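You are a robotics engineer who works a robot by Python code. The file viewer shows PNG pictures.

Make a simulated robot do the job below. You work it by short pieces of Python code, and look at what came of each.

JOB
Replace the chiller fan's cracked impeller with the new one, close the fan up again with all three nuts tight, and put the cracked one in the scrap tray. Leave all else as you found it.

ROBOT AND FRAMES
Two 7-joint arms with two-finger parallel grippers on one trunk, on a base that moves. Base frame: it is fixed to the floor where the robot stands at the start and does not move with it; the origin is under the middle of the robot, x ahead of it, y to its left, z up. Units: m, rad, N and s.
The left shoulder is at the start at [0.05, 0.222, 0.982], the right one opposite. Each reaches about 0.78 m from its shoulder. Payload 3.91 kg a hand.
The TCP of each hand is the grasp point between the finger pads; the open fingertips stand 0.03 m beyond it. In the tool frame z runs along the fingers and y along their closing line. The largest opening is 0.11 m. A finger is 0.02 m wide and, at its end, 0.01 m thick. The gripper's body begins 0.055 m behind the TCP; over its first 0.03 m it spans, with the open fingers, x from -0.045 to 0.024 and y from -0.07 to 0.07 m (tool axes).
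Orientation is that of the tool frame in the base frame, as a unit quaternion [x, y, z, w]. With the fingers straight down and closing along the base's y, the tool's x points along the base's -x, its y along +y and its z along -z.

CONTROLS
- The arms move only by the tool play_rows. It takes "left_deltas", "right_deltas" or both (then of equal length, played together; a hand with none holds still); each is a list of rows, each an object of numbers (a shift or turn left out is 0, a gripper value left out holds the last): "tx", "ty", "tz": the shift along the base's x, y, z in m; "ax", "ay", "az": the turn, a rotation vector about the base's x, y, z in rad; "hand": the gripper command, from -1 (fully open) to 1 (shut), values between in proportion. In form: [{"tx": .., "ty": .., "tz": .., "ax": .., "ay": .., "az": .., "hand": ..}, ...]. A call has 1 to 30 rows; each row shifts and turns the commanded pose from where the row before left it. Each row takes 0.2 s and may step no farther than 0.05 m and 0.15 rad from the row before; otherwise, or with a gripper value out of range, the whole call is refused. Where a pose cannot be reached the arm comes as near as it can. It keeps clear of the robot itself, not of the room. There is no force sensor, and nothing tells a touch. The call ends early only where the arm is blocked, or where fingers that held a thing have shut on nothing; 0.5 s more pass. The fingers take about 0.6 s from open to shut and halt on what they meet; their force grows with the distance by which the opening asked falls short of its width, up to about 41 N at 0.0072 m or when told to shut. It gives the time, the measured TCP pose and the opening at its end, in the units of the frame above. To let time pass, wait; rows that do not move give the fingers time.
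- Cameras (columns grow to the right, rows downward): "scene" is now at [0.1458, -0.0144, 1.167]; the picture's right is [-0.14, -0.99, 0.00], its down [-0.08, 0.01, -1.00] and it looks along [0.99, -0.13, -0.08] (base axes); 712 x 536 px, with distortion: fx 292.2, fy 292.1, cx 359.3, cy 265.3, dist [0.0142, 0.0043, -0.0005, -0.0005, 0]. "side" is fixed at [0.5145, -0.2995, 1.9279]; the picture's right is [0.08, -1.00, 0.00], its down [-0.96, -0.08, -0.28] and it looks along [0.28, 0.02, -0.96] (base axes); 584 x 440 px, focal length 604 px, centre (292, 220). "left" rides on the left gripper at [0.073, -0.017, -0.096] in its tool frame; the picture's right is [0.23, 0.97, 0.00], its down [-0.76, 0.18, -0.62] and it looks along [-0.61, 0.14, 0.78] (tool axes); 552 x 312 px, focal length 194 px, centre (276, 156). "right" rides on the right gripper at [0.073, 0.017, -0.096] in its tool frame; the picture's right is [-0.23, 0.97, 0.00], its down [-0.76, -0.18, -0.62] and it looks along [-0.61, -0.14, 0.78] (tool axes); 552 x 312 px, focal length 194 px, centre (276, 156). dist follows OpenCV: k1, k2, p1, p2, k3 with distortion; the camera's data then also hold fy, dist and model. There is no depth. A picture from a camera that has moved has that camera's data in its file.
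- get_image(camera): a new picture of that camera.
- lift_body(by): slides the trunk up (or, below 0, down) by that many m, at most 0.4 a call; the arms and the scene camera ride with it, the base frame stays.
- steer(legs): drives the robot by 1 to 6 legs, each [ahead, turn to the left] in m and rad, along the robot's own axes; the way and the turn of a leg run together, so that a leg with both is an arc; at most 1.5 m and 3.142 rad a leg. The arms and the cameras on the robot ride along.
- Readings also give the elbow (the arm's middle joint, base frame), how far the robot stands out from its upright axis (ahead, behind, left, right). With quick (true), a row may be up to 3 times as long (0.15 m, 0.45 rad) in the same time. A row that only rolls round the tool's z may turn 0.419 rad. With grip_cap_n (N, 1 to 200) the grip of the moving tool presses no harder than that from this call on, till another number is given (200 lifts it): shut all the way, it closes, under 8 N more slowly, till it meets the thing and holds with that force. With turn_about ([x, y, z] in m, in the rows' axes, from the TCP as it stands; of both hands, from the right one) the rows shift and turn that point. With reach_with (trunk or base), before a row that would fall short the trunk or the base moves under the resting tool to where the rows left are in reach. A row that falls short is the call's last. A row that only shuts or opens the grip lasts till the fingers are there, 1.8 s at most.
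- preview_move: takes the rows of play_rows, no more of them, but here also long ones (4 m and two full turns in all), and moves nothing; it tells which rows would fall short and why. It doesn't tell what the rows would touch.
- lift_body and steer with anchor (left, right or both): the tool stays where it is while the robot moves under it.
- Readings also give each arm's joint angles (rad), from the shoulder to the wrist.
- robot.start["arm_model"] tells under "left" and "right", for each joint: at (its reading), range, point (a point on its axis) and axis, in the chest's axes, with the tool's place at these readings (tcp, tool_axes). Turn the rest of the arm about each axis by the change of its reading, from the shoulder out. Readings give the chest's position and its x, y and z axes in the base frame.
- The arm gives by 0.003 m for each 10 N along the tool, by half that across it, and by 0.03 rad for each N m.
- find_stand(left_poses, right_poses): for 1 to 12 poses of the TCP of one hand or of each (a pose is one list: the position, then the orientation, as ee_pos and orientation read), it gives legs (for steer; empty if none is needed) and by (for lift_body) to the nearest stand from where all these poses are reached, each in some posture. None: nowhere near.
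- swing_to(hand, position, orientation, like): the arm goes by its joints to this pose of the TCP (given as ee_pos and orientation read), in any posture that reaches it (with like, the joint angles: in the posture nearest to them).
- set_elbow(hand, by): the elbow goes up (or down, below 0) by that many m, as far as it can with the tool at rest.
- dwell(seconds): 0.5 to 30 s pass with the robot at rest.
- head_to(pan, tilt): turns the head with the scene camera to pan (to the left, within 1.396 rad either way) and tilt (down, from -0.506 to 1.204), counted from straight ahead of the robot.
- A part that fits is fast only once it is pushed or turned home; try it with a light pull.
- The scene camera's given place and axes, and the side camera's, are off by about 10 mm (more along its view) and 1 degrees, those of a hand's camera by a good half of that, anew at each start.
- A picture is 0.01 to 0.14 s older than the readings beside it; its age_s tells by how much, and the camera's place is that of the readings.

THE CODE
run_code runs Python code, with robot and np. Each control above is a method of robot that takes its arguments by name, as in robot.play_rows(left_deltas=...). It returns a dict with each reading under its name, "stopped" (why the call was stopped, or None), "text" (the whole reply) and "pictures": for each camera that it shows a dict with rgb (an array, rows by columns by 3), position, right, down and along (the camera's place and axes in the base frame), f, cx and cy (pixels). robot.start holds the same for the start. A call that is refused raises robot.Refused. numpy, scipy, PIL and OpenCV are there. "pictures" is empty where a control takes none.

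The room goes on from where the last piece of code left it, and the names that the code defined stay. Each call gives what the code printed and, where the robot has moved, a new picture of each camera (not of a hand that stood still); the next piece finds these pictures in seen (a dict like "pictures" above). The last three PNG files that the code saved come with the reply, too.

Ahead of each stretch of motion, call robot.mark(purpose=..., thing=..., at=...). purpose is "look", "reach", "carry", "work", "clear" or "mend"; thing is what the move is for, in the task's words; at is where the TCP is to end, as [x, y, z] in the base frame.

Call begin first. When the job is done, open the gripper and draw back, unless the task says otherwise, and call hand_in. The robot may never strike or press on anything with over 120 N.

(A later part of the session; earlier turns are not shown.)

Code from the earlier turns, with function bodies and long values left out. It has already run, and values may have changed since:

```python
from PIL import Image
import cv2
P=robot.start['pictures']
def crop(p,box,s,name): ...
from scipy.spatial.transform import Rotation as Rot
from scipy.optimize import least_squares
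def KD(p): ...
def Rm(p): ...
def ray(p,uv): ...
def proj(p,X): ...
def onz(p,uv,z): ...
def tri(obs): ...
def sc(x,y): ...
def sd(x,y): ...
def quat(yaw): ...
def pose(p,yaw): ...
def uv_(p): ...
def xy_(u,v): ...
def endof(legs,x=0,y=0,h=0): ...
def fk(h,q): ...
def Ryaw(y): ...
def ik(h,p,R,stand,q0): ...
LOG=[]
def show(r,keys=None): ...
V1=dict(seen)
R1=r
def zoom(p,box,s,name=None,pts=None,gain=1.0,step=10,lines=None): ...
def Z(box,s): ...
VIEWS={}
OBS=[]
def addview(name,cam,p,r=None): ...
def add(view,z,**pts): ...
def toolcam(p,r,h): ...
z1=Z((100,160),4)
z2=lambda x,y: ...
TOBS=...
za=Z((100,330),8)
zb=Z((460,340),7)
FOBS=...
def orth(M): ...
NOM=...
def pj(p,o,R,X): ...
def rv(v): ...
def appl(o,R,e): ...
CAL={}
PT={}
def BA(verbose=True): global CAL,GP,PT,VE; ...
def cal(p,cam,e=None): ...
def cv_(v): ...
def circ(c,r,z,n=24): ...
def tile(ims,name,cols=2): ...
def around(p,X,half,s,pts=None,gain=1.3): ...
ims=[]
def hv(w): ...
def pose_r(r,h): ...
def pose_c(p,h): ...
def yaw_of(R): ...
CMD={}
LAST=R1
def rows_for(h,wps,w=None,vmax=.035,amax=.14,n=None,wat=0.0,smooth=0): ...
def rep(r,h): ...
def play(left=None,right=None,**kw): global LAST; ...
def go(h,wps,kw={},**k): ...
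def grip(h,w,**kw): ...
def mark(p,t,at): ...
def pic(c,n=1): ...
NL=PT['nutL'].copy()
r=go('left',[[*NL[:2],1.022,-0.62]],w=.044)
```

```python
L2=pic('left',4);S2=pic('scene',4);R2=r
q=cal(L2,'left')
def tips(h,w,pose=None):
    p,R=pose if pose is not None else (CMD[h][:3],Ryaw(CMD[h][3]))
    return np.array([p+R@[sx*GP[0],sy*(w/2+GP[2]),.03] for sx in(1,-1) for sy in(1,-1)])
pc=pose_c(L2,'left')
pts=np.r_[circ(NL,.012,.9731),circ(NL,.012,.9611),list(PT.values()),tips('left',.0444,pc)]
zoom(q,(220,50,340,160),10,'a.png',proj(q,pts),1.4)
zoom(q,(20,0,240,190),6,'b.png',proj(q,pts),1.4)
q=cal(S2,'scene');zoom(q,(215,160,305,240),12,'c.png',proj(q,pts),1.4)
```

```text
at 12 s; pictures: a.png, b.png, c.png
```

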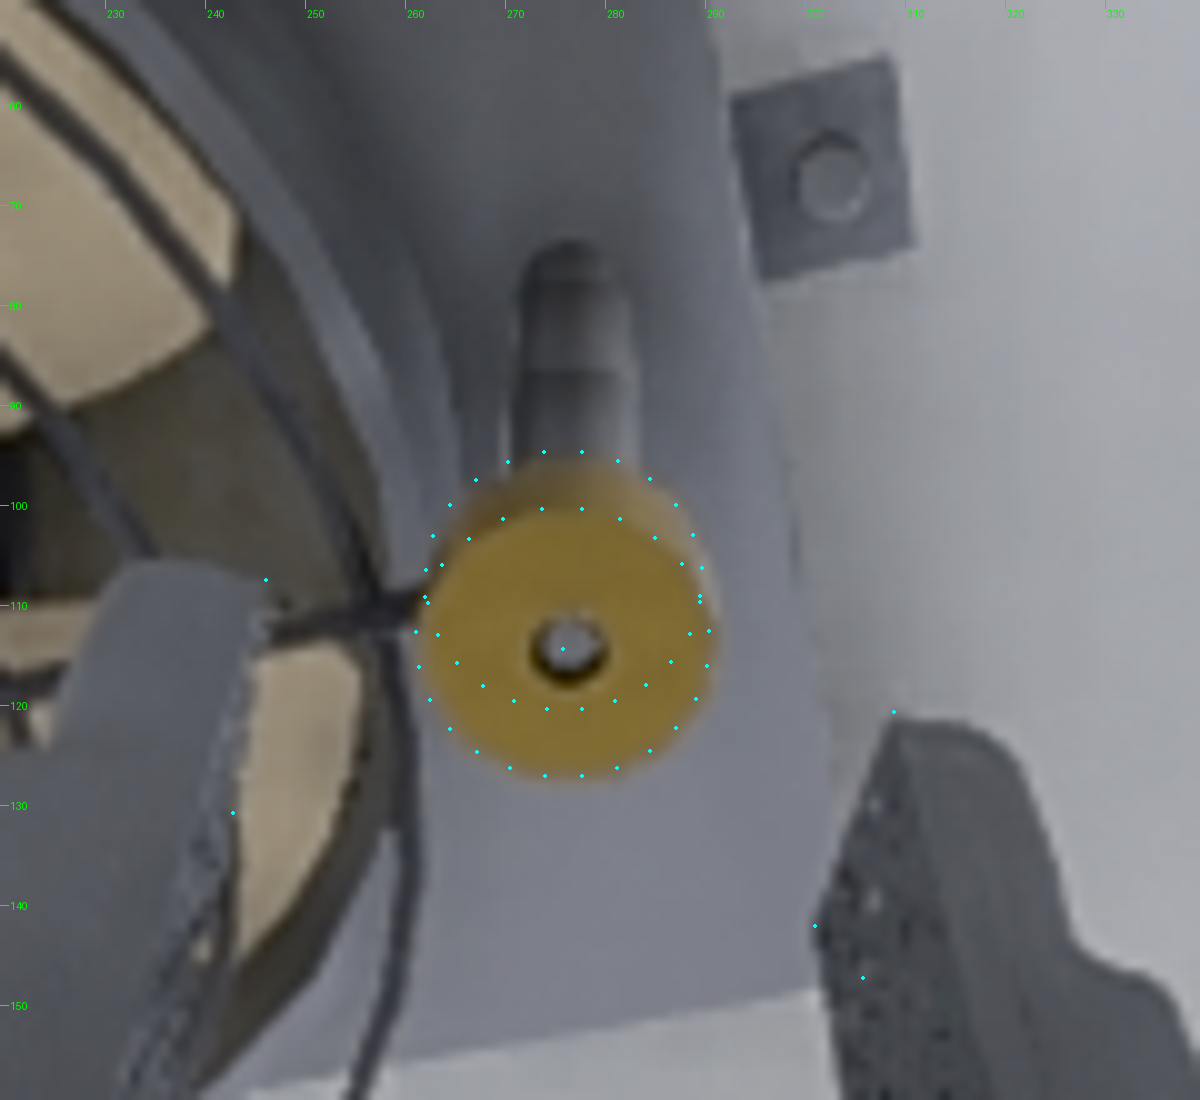

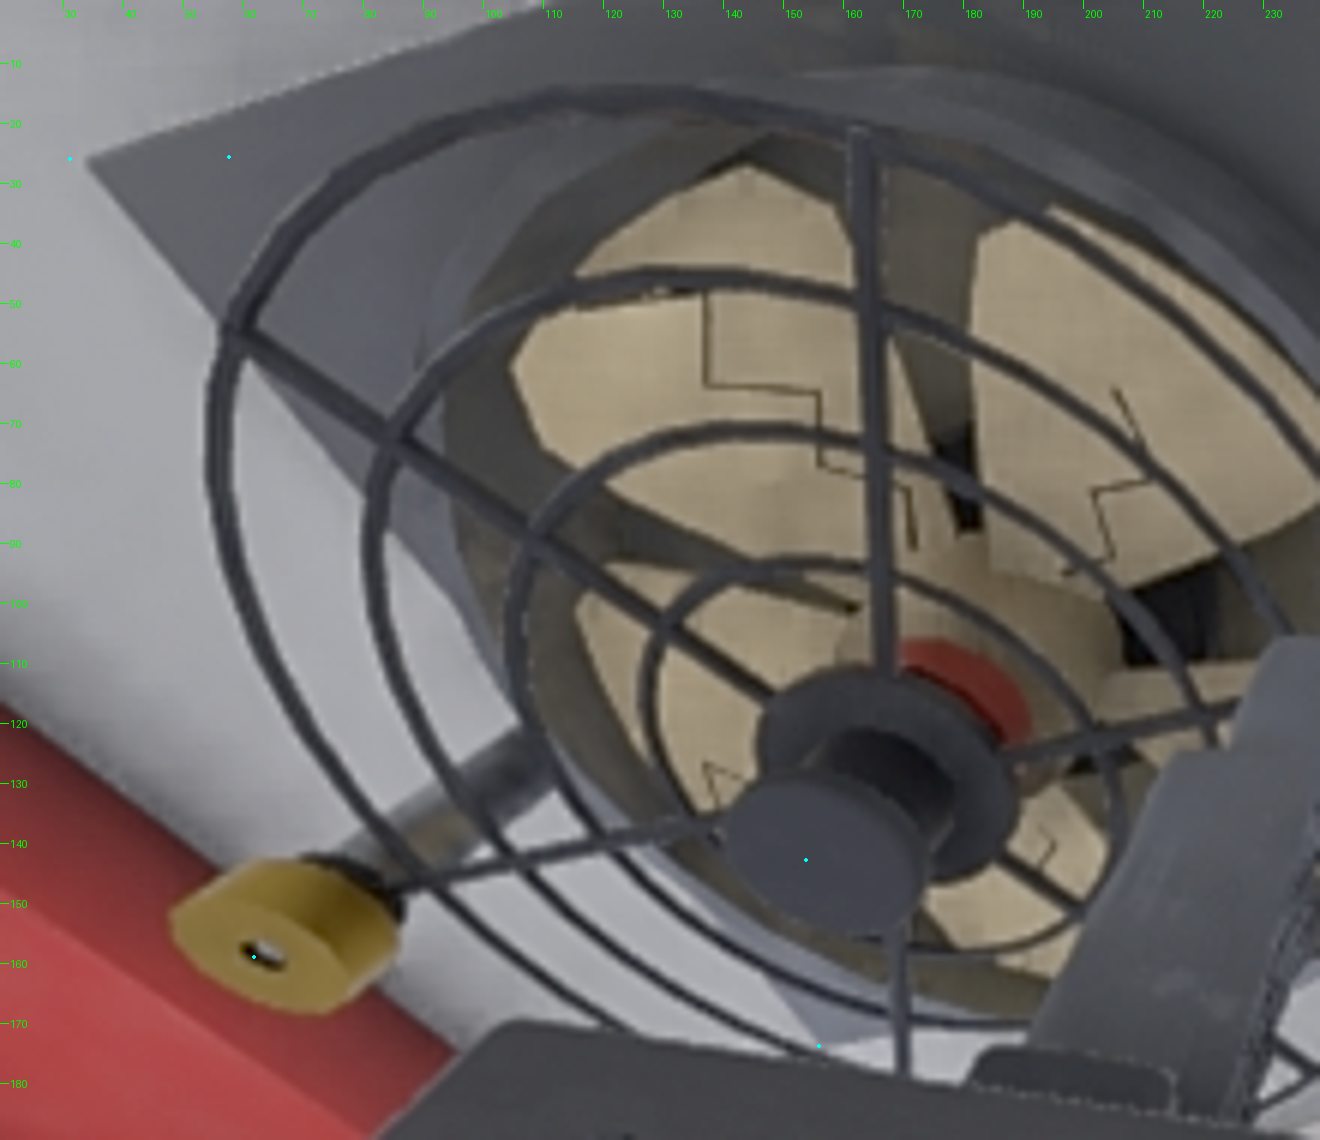

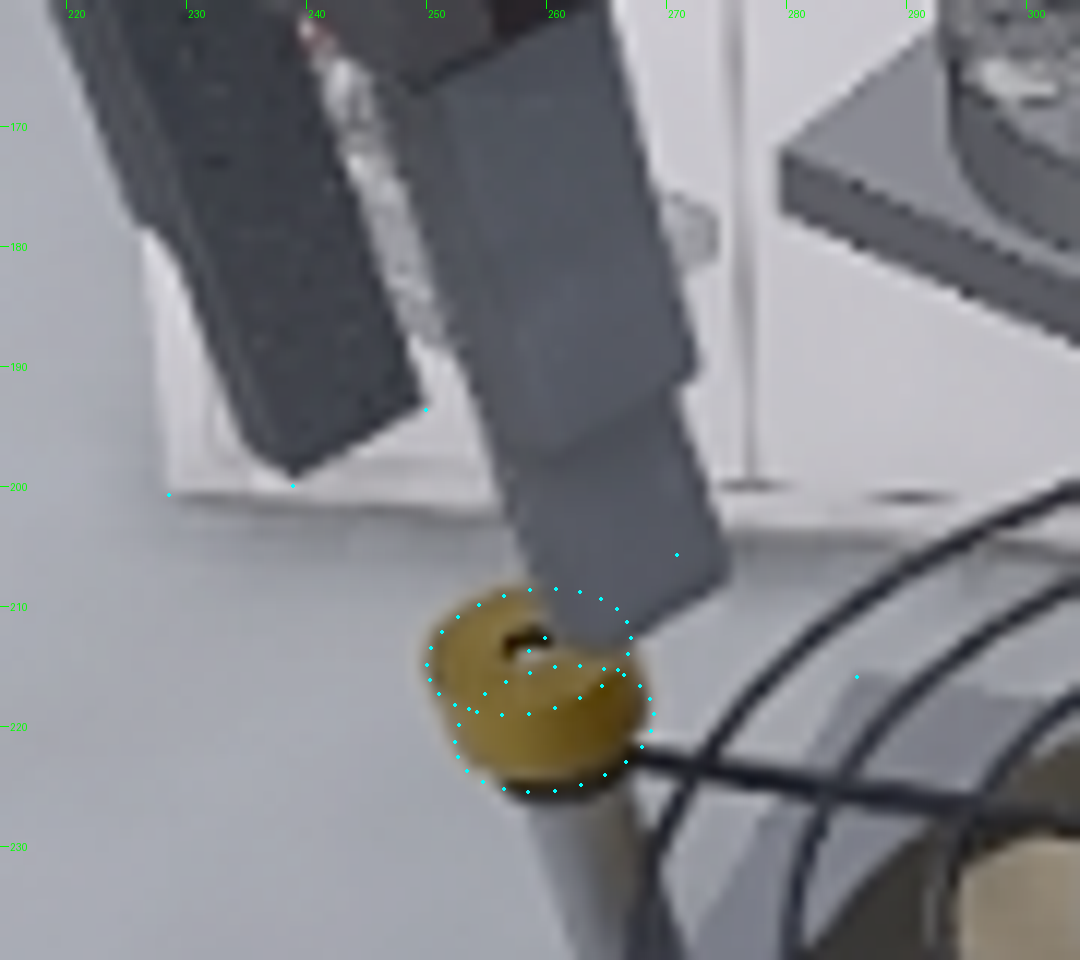

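```python
addview('L2','left',L2,R2)
add('L2',Z((220,50),10),nutL=(569,653))
add('L2',Z((20,0),6),nutR=(264,953),knob=(822,856),FR=(85,162),BR=(820,1044))
BA(False)
for k in ['nutL','nutR','knob','new','FLb','FRb']: print(k,PT[k])
NL=PT['nutL'].copy()
OFF={'left':np.array([-.0004,0,.0004]),'right':np.zeros(3)}
r=go('left',[[*(NL-OFF['left']+[0,0,.0205]),-0.62]],vmax=.015)
L3=pic('left',2)
r=grip('left',0)
L4=pic('left',2)
def view(p,cam,c,pts=None,half=35,s=8): return around(cal(p,cam),c,half,s,pts)
pts=np.r_[circ(NL,.012,NL[2]),[NL]]
tile([view(L3,'left',NL,pts),view(L4,'left',NL,pts),view(pic('scene'),'scene',NL,pts)],'a.png',3)
```

```text
rms 0.4298530080911303
nutL [ 0.8109 -0.0204  0.9724]
nutR [ 0.7736 -0.2329  0.9724]
knob [ 0.7917 -0.1265  0.9795]
new [ 1.0494 -0.4948  0.8771]
FLb [0.7069 0.0196 0.8489]
FRb [ 0.6639 -0.2369  0.8476]
t=13.3 left cmd [ 0.8113 -0.0204  0.9925 -0.62  ] read-cmd mm [ 0.2  0.9 -0. ] rot [-0.001  0.004  0.002] w 0.0444 q7 -2.859 | cam [-0.3  0.4 -0.3] [-0.0011  0.0021  0.002 ]
t=13.8 left cmd [ 0.8113 -0.0204  0.9925 -0.62  ] read-cmd mm [-0.6 -0.4  0.3] rot [-0.003  0.005  0.002] w 0.0223 q7 -2.857 | cam [-0.3 -0.8 -0.1] [-0.0011  0.0021 -0.0011]
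at 14 s; pictures: scene, left, side, a.png
```

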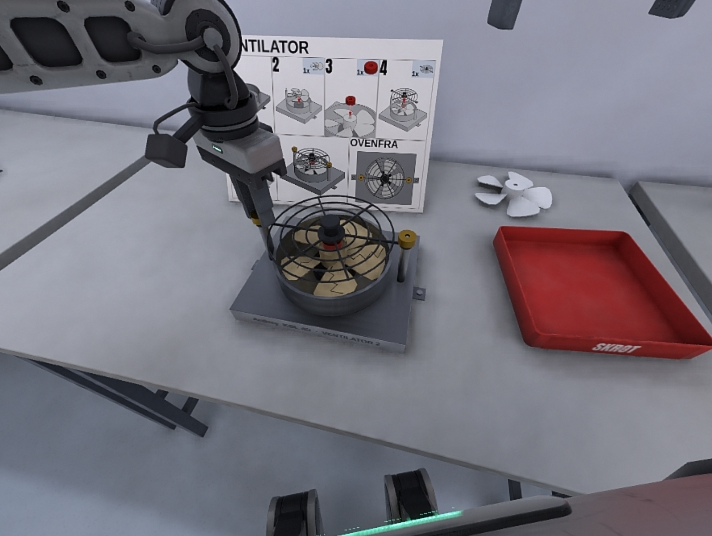

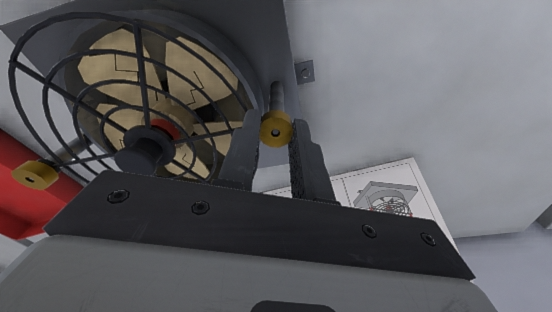

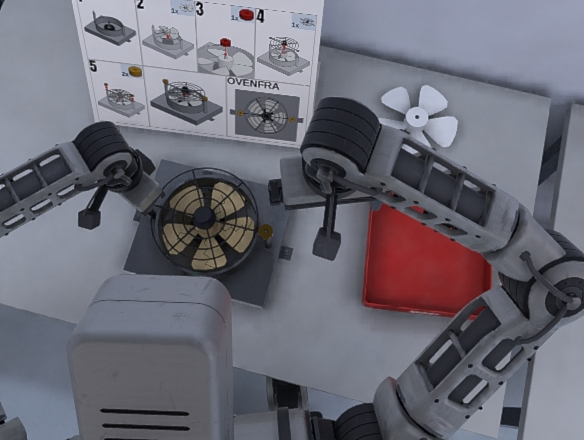

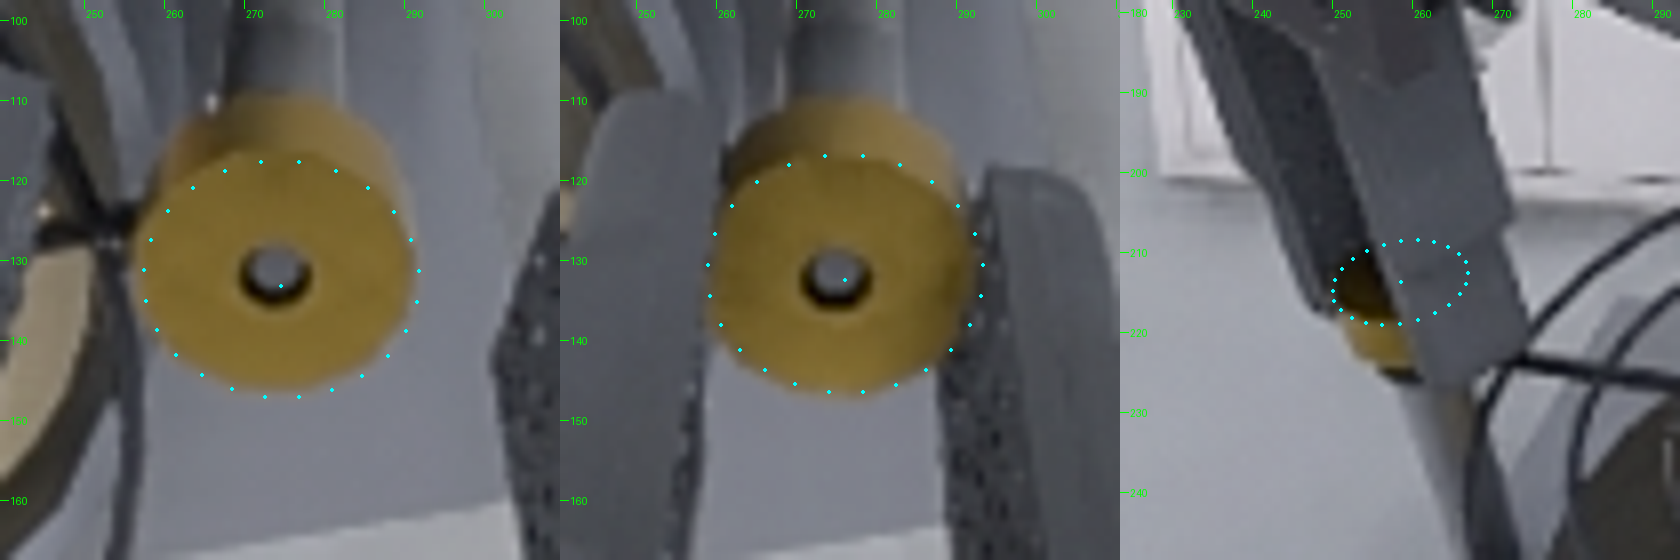

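```python
def tcam(h,p=None):
    o,R=appl(*NOM[h],CAL[h]);q=dict(p or P[h]);q.update(position=o,right=R[:,0],down=R[:,1],along=R[:,2],cx=275.5,cy=155.5);return q
def tpos(h,uv,z): return onz(tcam(h),uv,z)
print(tpos('left',(273.7,132.0),.020),tpos('left',(274.9,132.3),.020))
mark('work','left brass guard nut',CMD['left'])
rows=[dict(az=.08,tx=-.0005,ty=-.0005),dict(az=.14)]+[dict(az=.25)]+[dict(az=.35)]*7+[dict(az=.22)]
r=play(left=rows)
L5=pic('left',2)
tile([view(L4,'left',NL,pts),view(L5,'left',NL,pts),view(pic('scene'),'scene',NL,pts)],'a.png',3)
print(r['text'])
```

```text
[ 0.0006 -0.0012  0.02  ] [ 0.0005 -0.0003  0.02  ]
t=16.4 left cmd [ 0.8108 -0.0209  0.9925  2.52  ] read-cmd mm [-0.9  2.6 -0.4] rot [ 0.007  0.002 -0.   ] w 0.0223 q7 0.255 | cam [-0.6  0.9  0.5] [ 0.0067  0.0067 -0.0013]
time: 16.4
left_ee_pos: [0.8099, -0.0183, 0.9921]
left_orientation: [0.952, -0.306, -0.002, -0.003]
left_width: 0.0223
left_joint angles: [1.895, 0.41, -1.887, 1.559, -1.265, 1.408, 0.255]
left_elbow: [0.6122, 0.1854, 1.2274]
right_ee_pos: [0.7486, -0.3235, 1.2295]
right_orientation: [-0.099, 0.995, 0.0, 0.001]
right_width: 0.1103
right_joint angles: [2.272, 0.803, -1.51, 1.74, -0.948, 2.011, -2.044]
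right_elbow: [0.6641, -0.5669, 1.2828]
left joints allow a turn about the tool's z of: [3.316, -2.967]
trunk travel left (down, up): [-0.384, 0.099]
robot x, y, heading: [0.3648, -0.1954, 0.201]
stands out: [0.558, 0.293, 0.392, 0.485]
chest position: [0.365, -0.1939, 1.1421]
chest axes: [[0.9803, 0.1974, 0.0005], [-0.1974, 0.9803, -0.0005], [-0.0006, 0.0004, 1.0]]
head pan, tilt: [-0.152, 0.852]
at 16 s; pictures: scene, left, side, a.png
```

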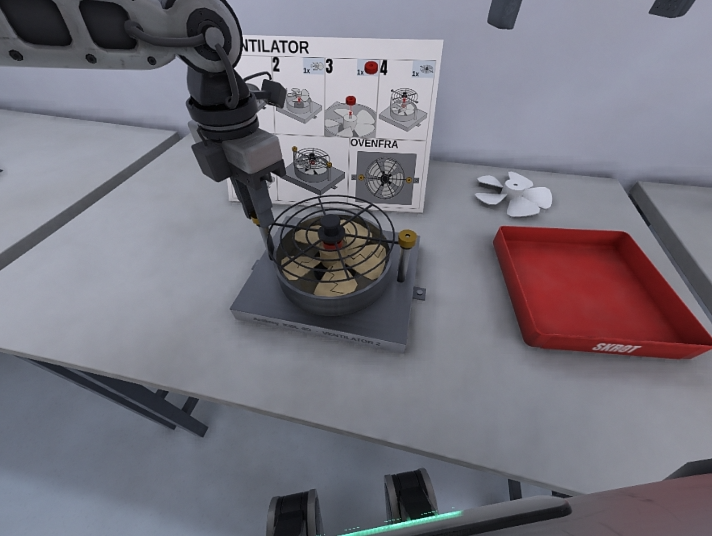

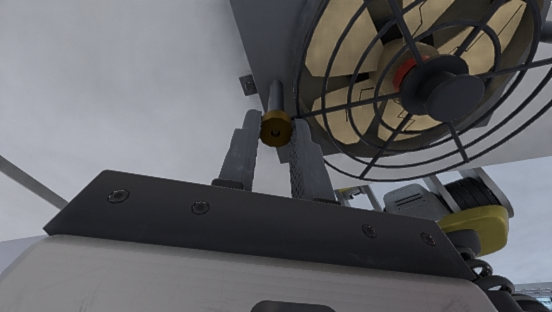

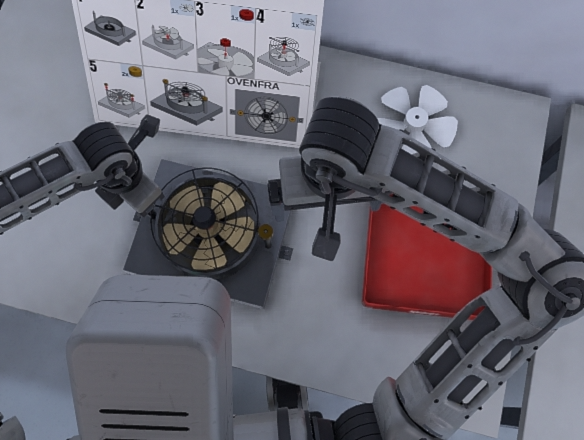

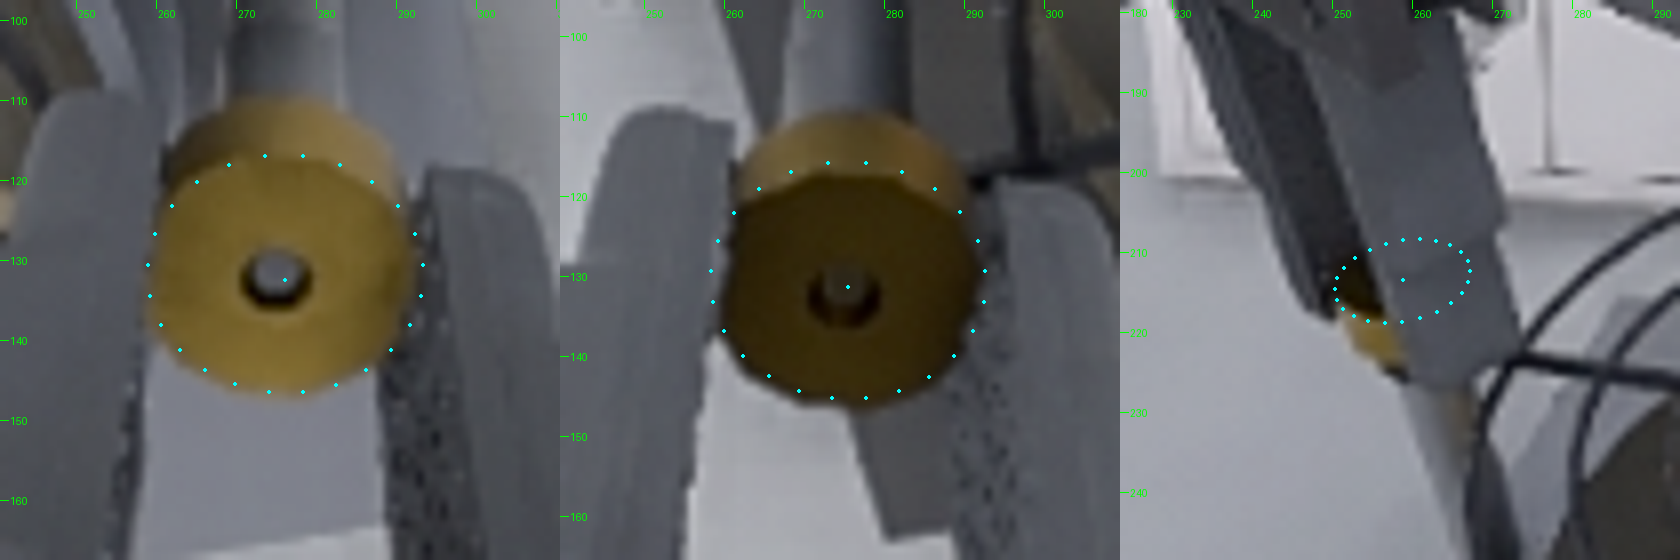

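```python
def roll_rows(a,d0=(0,0,0),d1=(0,0,0),w=None,top=.41):
    s=np.sign(a);m=abs(a)-.28;n=int(np.ceil(m/top))
    T=lambda d:dict(tx=float(d[0]),ty=float(d[1]),tz=float(d[2]))
    rows=[dict(az=float(s*.14),**T(d0))]+[dict(az=float(s*m/n)) for _ in range(n)]+[dict(az=float(s*.14),**T(d1))]
    if w is not None: rows[0]['hand']=hv(w)
    return rows
r=play(left=roll_rows(2.62,(0,0,.0015),(0,0,.0015)))
L6=pic('left',2);S6=pic('scene',3)
B=(245,100,305,160)
tile([zoom(L4,B,9,gain=1.5),zoom(L5,B,9,gain=2),zoom(L6,B,9,gain=1.5),zoom(S2,(240,195,285,240),12,gain=1.5),zoom(S6,(240,195,285,240),12,gain=1.5)],'a.png',3)
print(r['left_joint angles'])
```

```text
t=18.3 left cmd [ 0.8108 -0.0209  0.9955  5.14  ] read-cmd mm [-0.4 -0.2 -3.6] rot [-0.002  0.001 -0.   ] w 0.0223 q7 2.789 | cam [ 0.   0.8 -2.9] [-0.0039 -0.0004 -0.0004]
[2.087, 0.325, -2.162, 1.56, -1.04, 1.213, 2.789]
at 18 s; pictures: scene, left, side, a.png
```

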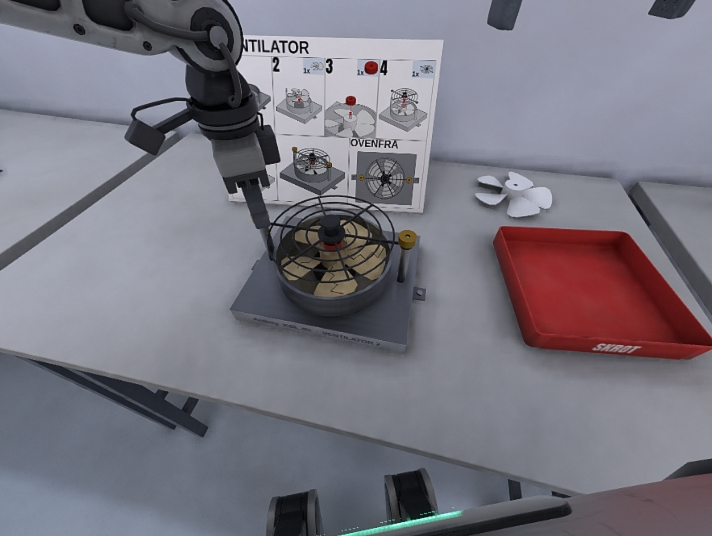

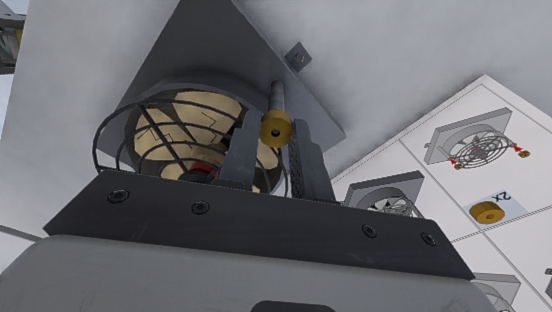

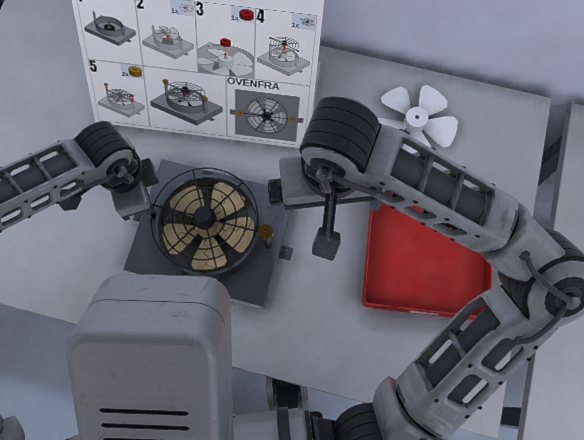

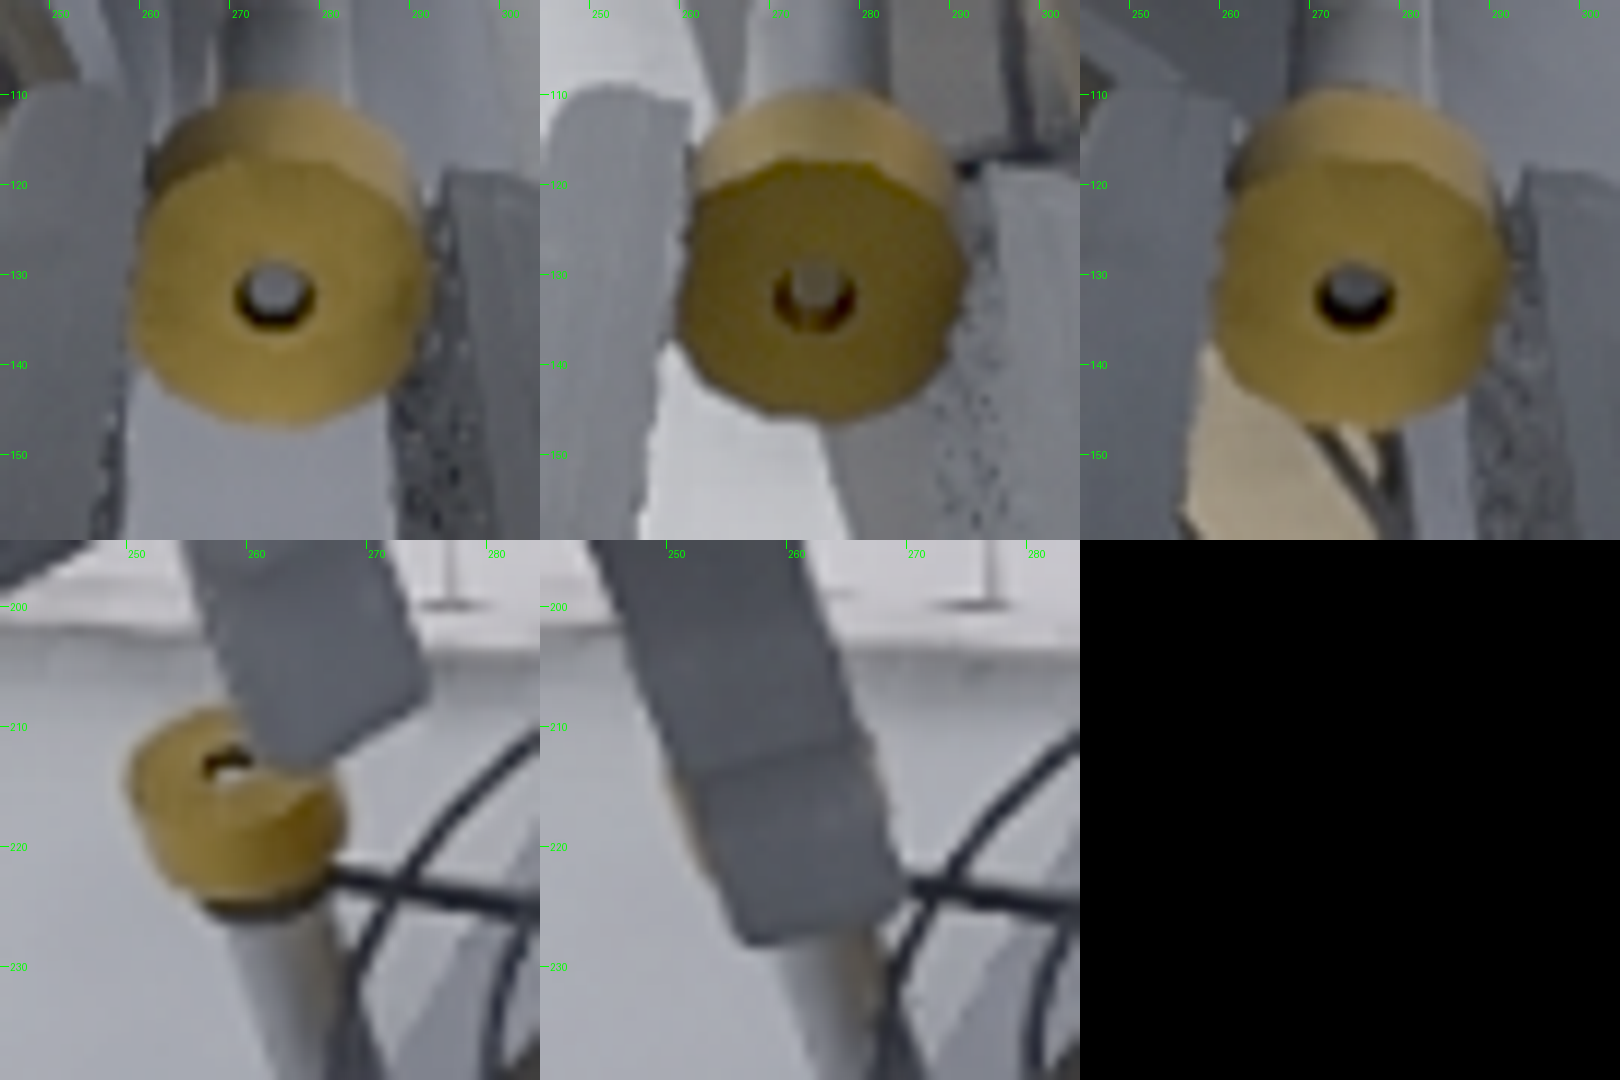

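```python
def back(h,a,d=(0,0,0),w=.036):
    return play(**{h:[dict(hand=hv(w))]+roll_rows(a,(0,0,0),d)})
def stroke(h,a,dz0,dz1,**kw):
    return play(**{h:[dict(hand=1.0)]+roll_rows(a,(0,0,dz0),(0,0,dz1))},**kw)
r=back('left',-5.76,(0,0,-.0022));La=pic('left',2);print(r['left_joint angles'])
r=stroke('left',5.76,.001,.002);Lb=pic('left',2);print(r['left_joint angles'])
tile([zoom(L3,B,9,gain=1.5),zoom(La,B,9,gain=1.5),zoom(Lb,B,9,gain=1.5)],'a.png',3)
```

```text
t=22.4 left cmd [ 0.8108 -0.0209  0.9933 -0.62  ] read-cmd mm [ 0.8  0.3 -1.3] rot [-0.003 -0.003 -0.   ] w 0.0365 q7 -2.854 | cam [ 1.2  0.2 -0.7] [-0.0026 -0.0047 -0.0003]
[1.752, 0.44, -1.684, 1.559, -1.408, 1.534, -2.854]
t=26.4 left cmd [ 0.8108 -0.0209  0.9963  5.14  ] read-cmd mm [-0.6 -1.1 -3.1] rot [-0.003 -0.001 -0.   ] w 0.0236 q7 2.787 | cam [ 0.5  0.5 -2.8] [-0.0037 -0.     -0.0004]
[2.091, 0.325, -2.164, 1.56, -1.037, 1.213, 2.787]
at 26 s; pictures: scene, side, a.png
```

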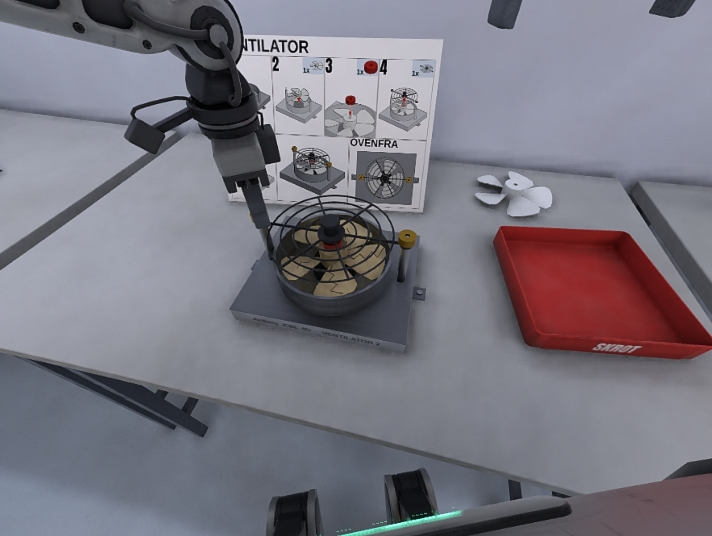

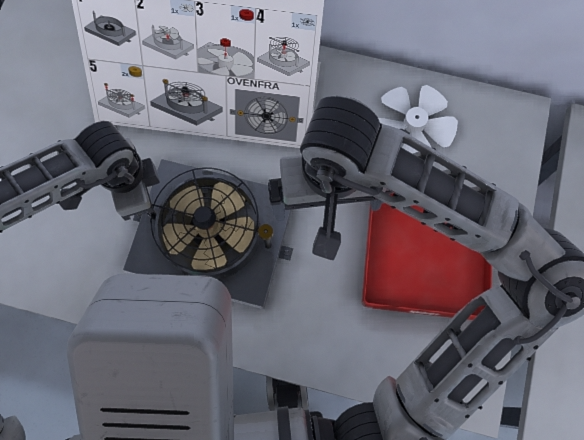

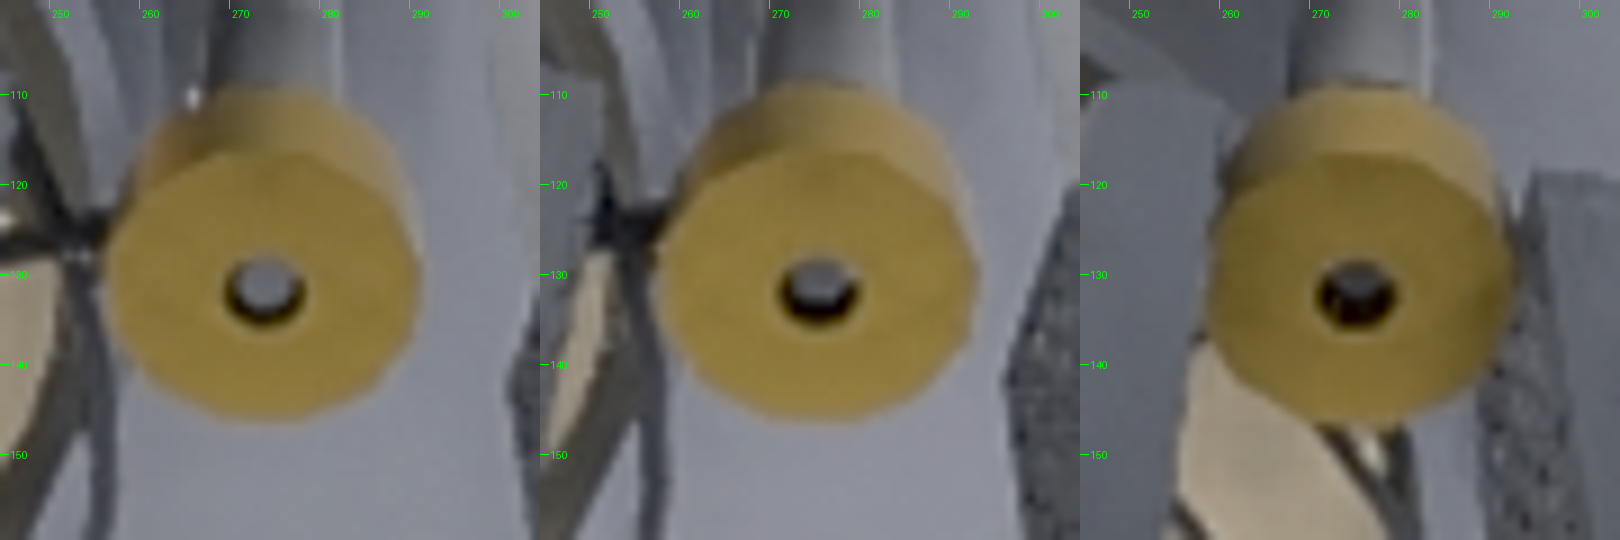

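```python
def dev(r,h):
    return ((pose_r(r,h)[0]+pose_c(r['pictures'][h],h)[0])/2-CMD[h][:3])*1e3
ims=[];nL=2
for i in range(3):
    r=back('left',-5.76,(0,0,-.0021));ims.append(zoom(pic('left'),B,8,gain=1.5))
    r=stroke('left',5.76,.001,.002);ims.append(zoom(pic('left'),B,8,gain=1.5));nL+=1
    if dev(r,'left')[2]>-1.6: print('free?');break
tile(ims,'a.png',3)
```

```text
t=30.5 left cmd [ 0.8108 -0.0209  0.9942 -0.62  ] read-cmd mm [-0.4  1.1 -0.2] rot [-0.002  0.001 -0.002] w 0.0356 q7 -2.852 | cam [-0.3  1.6 -0.5] [-0.0008  0.0003 -0.0026]
t=34.6 left cmd [ 0.8108 -0.0209  0.9972  5.14  ] read-cmd mm [-0.3  1.2 -2.5] rot [-0.003 -0.001 -0.003] w 0.0234 q7 2.798 | cam [ 0.2 -0.8 -3.1] [-0.0045 -0.0029 -0.0002]
t=38.7 left cmd [ 0.8108 -0.0209  0.9951 -0.62  ] read-cmd mm [-0.2 -0.9 -0.4] rot [ 0.002 -0.001 -0.004] w 0.0357 q7 -2.852 | cam [-0.9 -0.4 -1.2] [ 0.0007  0.0005 -0.005 ]
t=42.7 left cmd [ 0.8108 -0.0209  0.9981  5.14  ] read-cmd mm [-1.1  0.5 -2.1] rot [ 0.003 -0.002  0.003] w 0.0221 q7 2.806 | cam [-0.8 -0.3 -3.1] [ 0.0018 -0.0013  0.0017]
t=46.7 left cmd [ 0.8108 -0.0209  0.996  -0.62  ] read-cmd mm [-1.9 -0.6 -1.5] rot [-0.001 -0.002 -0.002] w 0.0361 q7 -2.847 | cam [-1.  -0.1 -0.6] [-0.0013 -0.0041 -0.0027]
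t=50.8 left cmd [ 0.8108 -0.0209  0.999   5.14  ] read-cmd mm [-0.3 -0.2 -1.8] rot [0.001 0.002 0.002] w 0.0238 q7 2.808 | cam [ 0.2 -0.8 -1. ] [-0.001   0.0021  0.0013]
free?
at 51 s; pictures: scene, left, side, a.png
```

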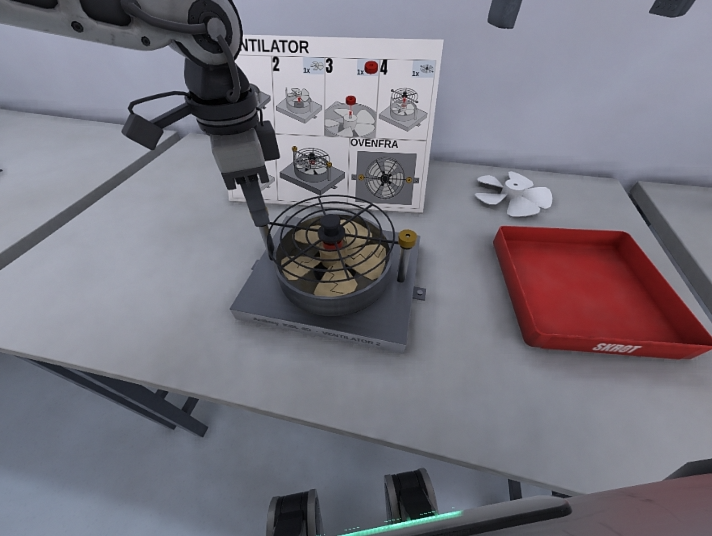

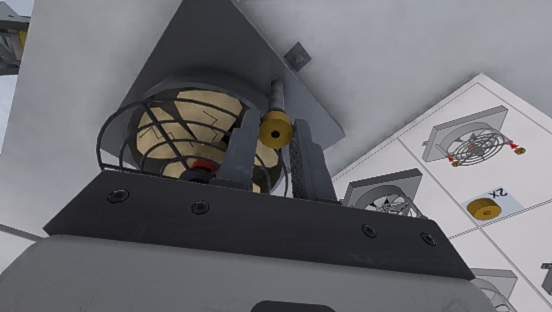

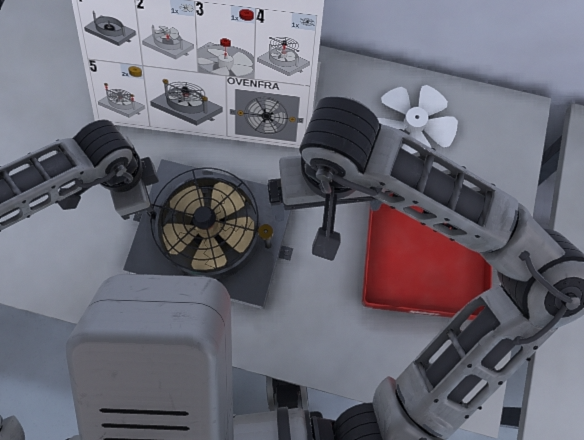

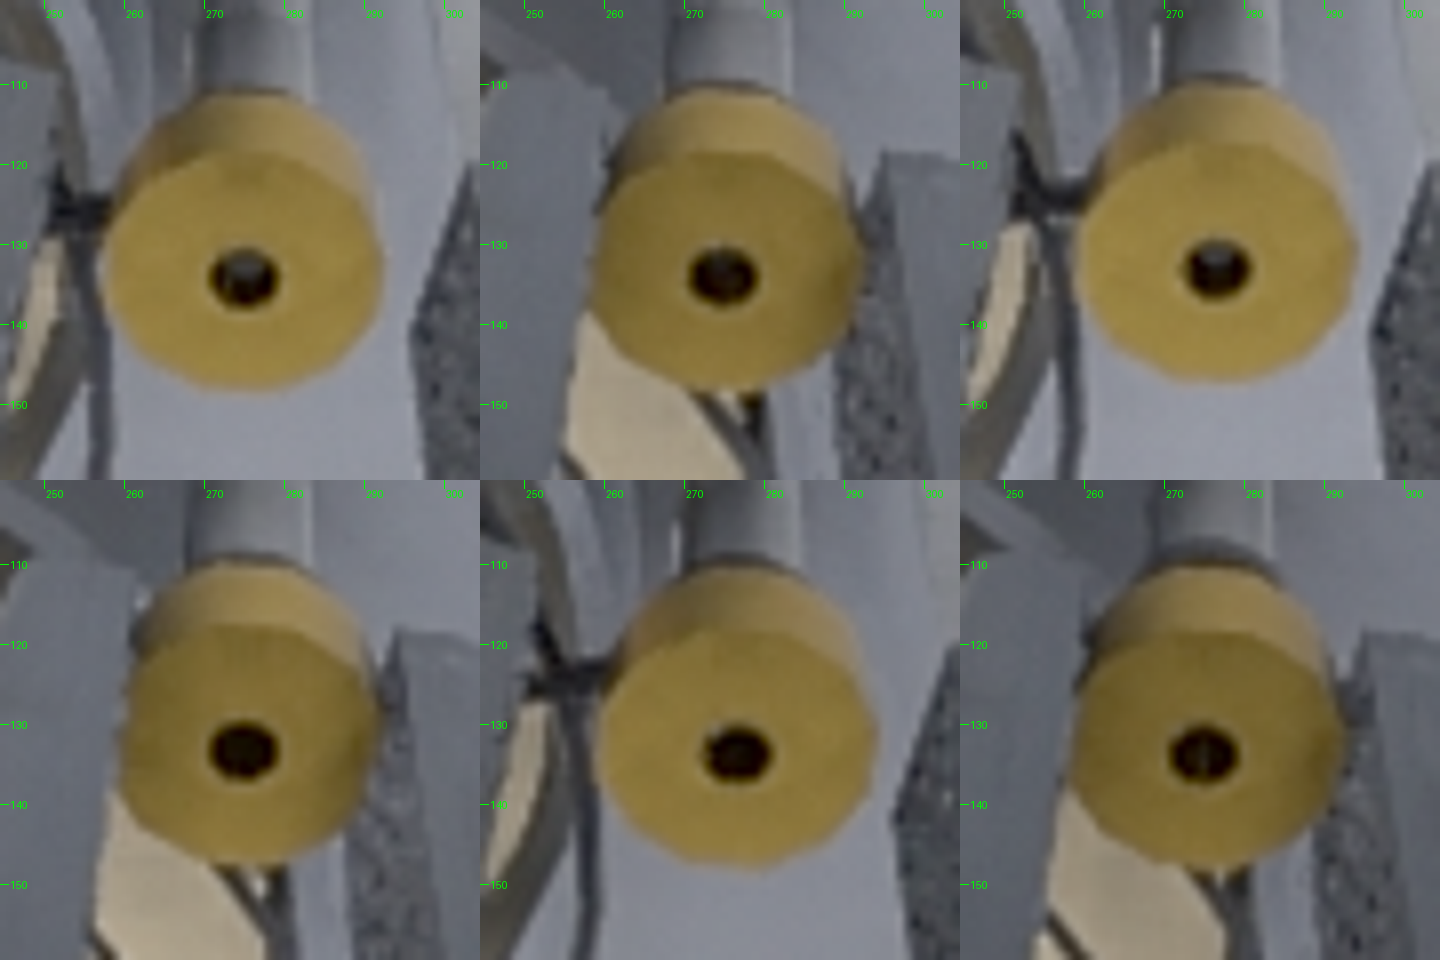

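```python
SL=np.array([.8108,-.0209])   # left stud in left-hand command coordinates
TL=xy_(.76,.215);print(TL)
mark('carry','left brass guard nut',[*TL,.881])
r=go('left',[CMD['left']+[0,0,.004,0]],n=1)
assert dev(r,'left')[2]>-2.2
r=go('left',[CMD['left']+[0,0,.016,0]],n=2)
Lc=pic('left',2);Sc=pic('scene',3)
tile([zoom(Lc,(235,80,315,160),9,gain=1.5),zoom(Sc,(230,180,290,240),12,gain=1.5)],'a.png',2)
```

```text
[0.7853 0.0841]
t=51.2 left cmd [ 0.8108 -0.0209  1.003   5.14  ] read-cmd mm [-1.3  0.4 -0.7] rot [-0.002  0.001 -0.   ] w 0.0238 q7 2.803 | cam [ 0.5 -0.8  0.7] [-0.0024  0.0007 -0.0015]
t=52.0 left cmd [ 0.8108 -0.0209  1.019   5.14  ] read-cmd mm [ 0.1  1.4 -0.3] rot [-0.001  0.003 -0.003] w 0.0238 q7 2.789 | cam [-1.5  0.9 -1.5] [-0.0037  0.002  -0.0023]
at 52 s; pictures: scene, left, side, a.png
```

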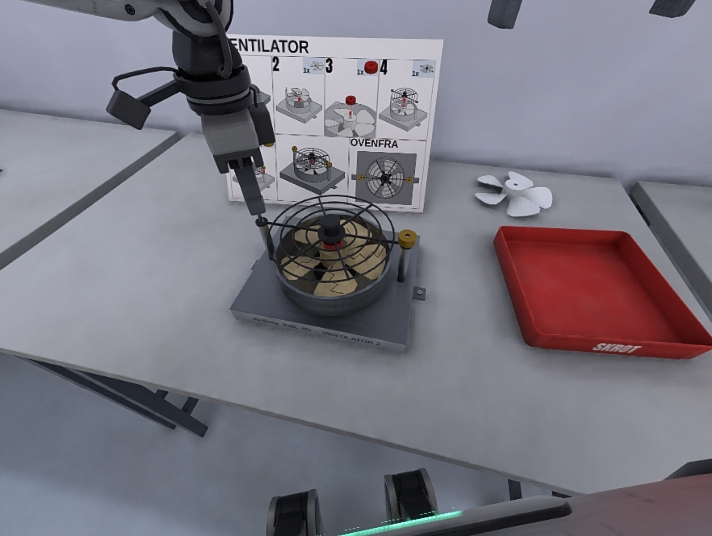

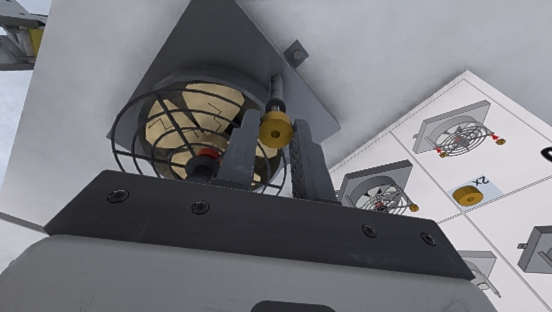

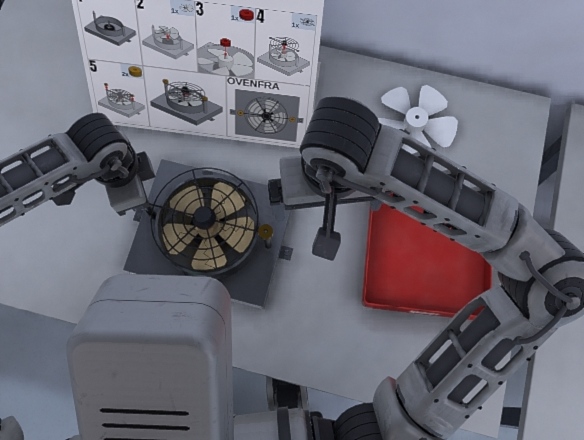

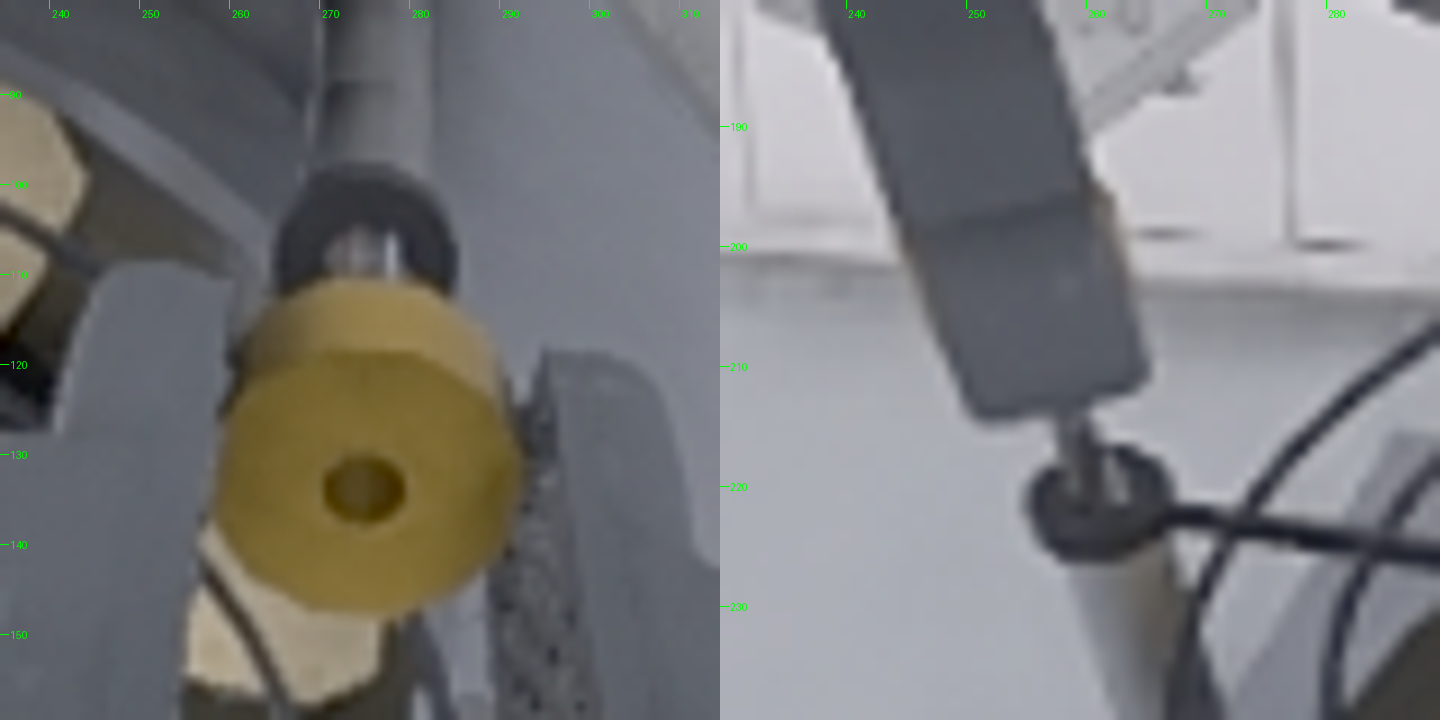

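```python
TL=xy_(.76,.24);print(TL)
mark('carry','left brass guard nut',[*TL,.880])
r=go('left',[[.80,.05,1.01,4.75],[*TL,.96,4.35],[*TL,.89,4.1]],smooth=1,vmax=.03)
r=go('left',[[*TL,.8798,4.1]],n=3)
La=pic('left',2);Sa=pic('scene',3)
q=cal(Sa,'scene');pts=np.r_[circ(TL,.012,.848),circ(TL,.012,.860)]
tile([zoom(La,(235,90,315,170),9,gain=1.2),around(q,[*TL,.86],25,14,pts,1.1)],'a.png',2)
```

```text
[0.7895 0.1088]
t=54.4 left cmd [0.7895 0.1088 0.89   4.1   ] read-cmd mm [-0.4  1.7 -1.5] rot [-0.003  0.001  0.002] w 0.0238 q7 1.604 | cam [-0.5  1.4 -2.3] [-0.003   0.0013  0.0015]
t=55.2 left cmd [0.7895 0.1088 0.8798 4.1   ] read-cmd mm [-0.5  0.5  1.5] rot [-0.004 -0.     0.002] w 0.0238 q7 1.607 | cam [ 0.4 -0.8  3. ] [-0.0014 -0.0006  0.0003]
at 55 s; pictures: scene, left, side, a.png
```

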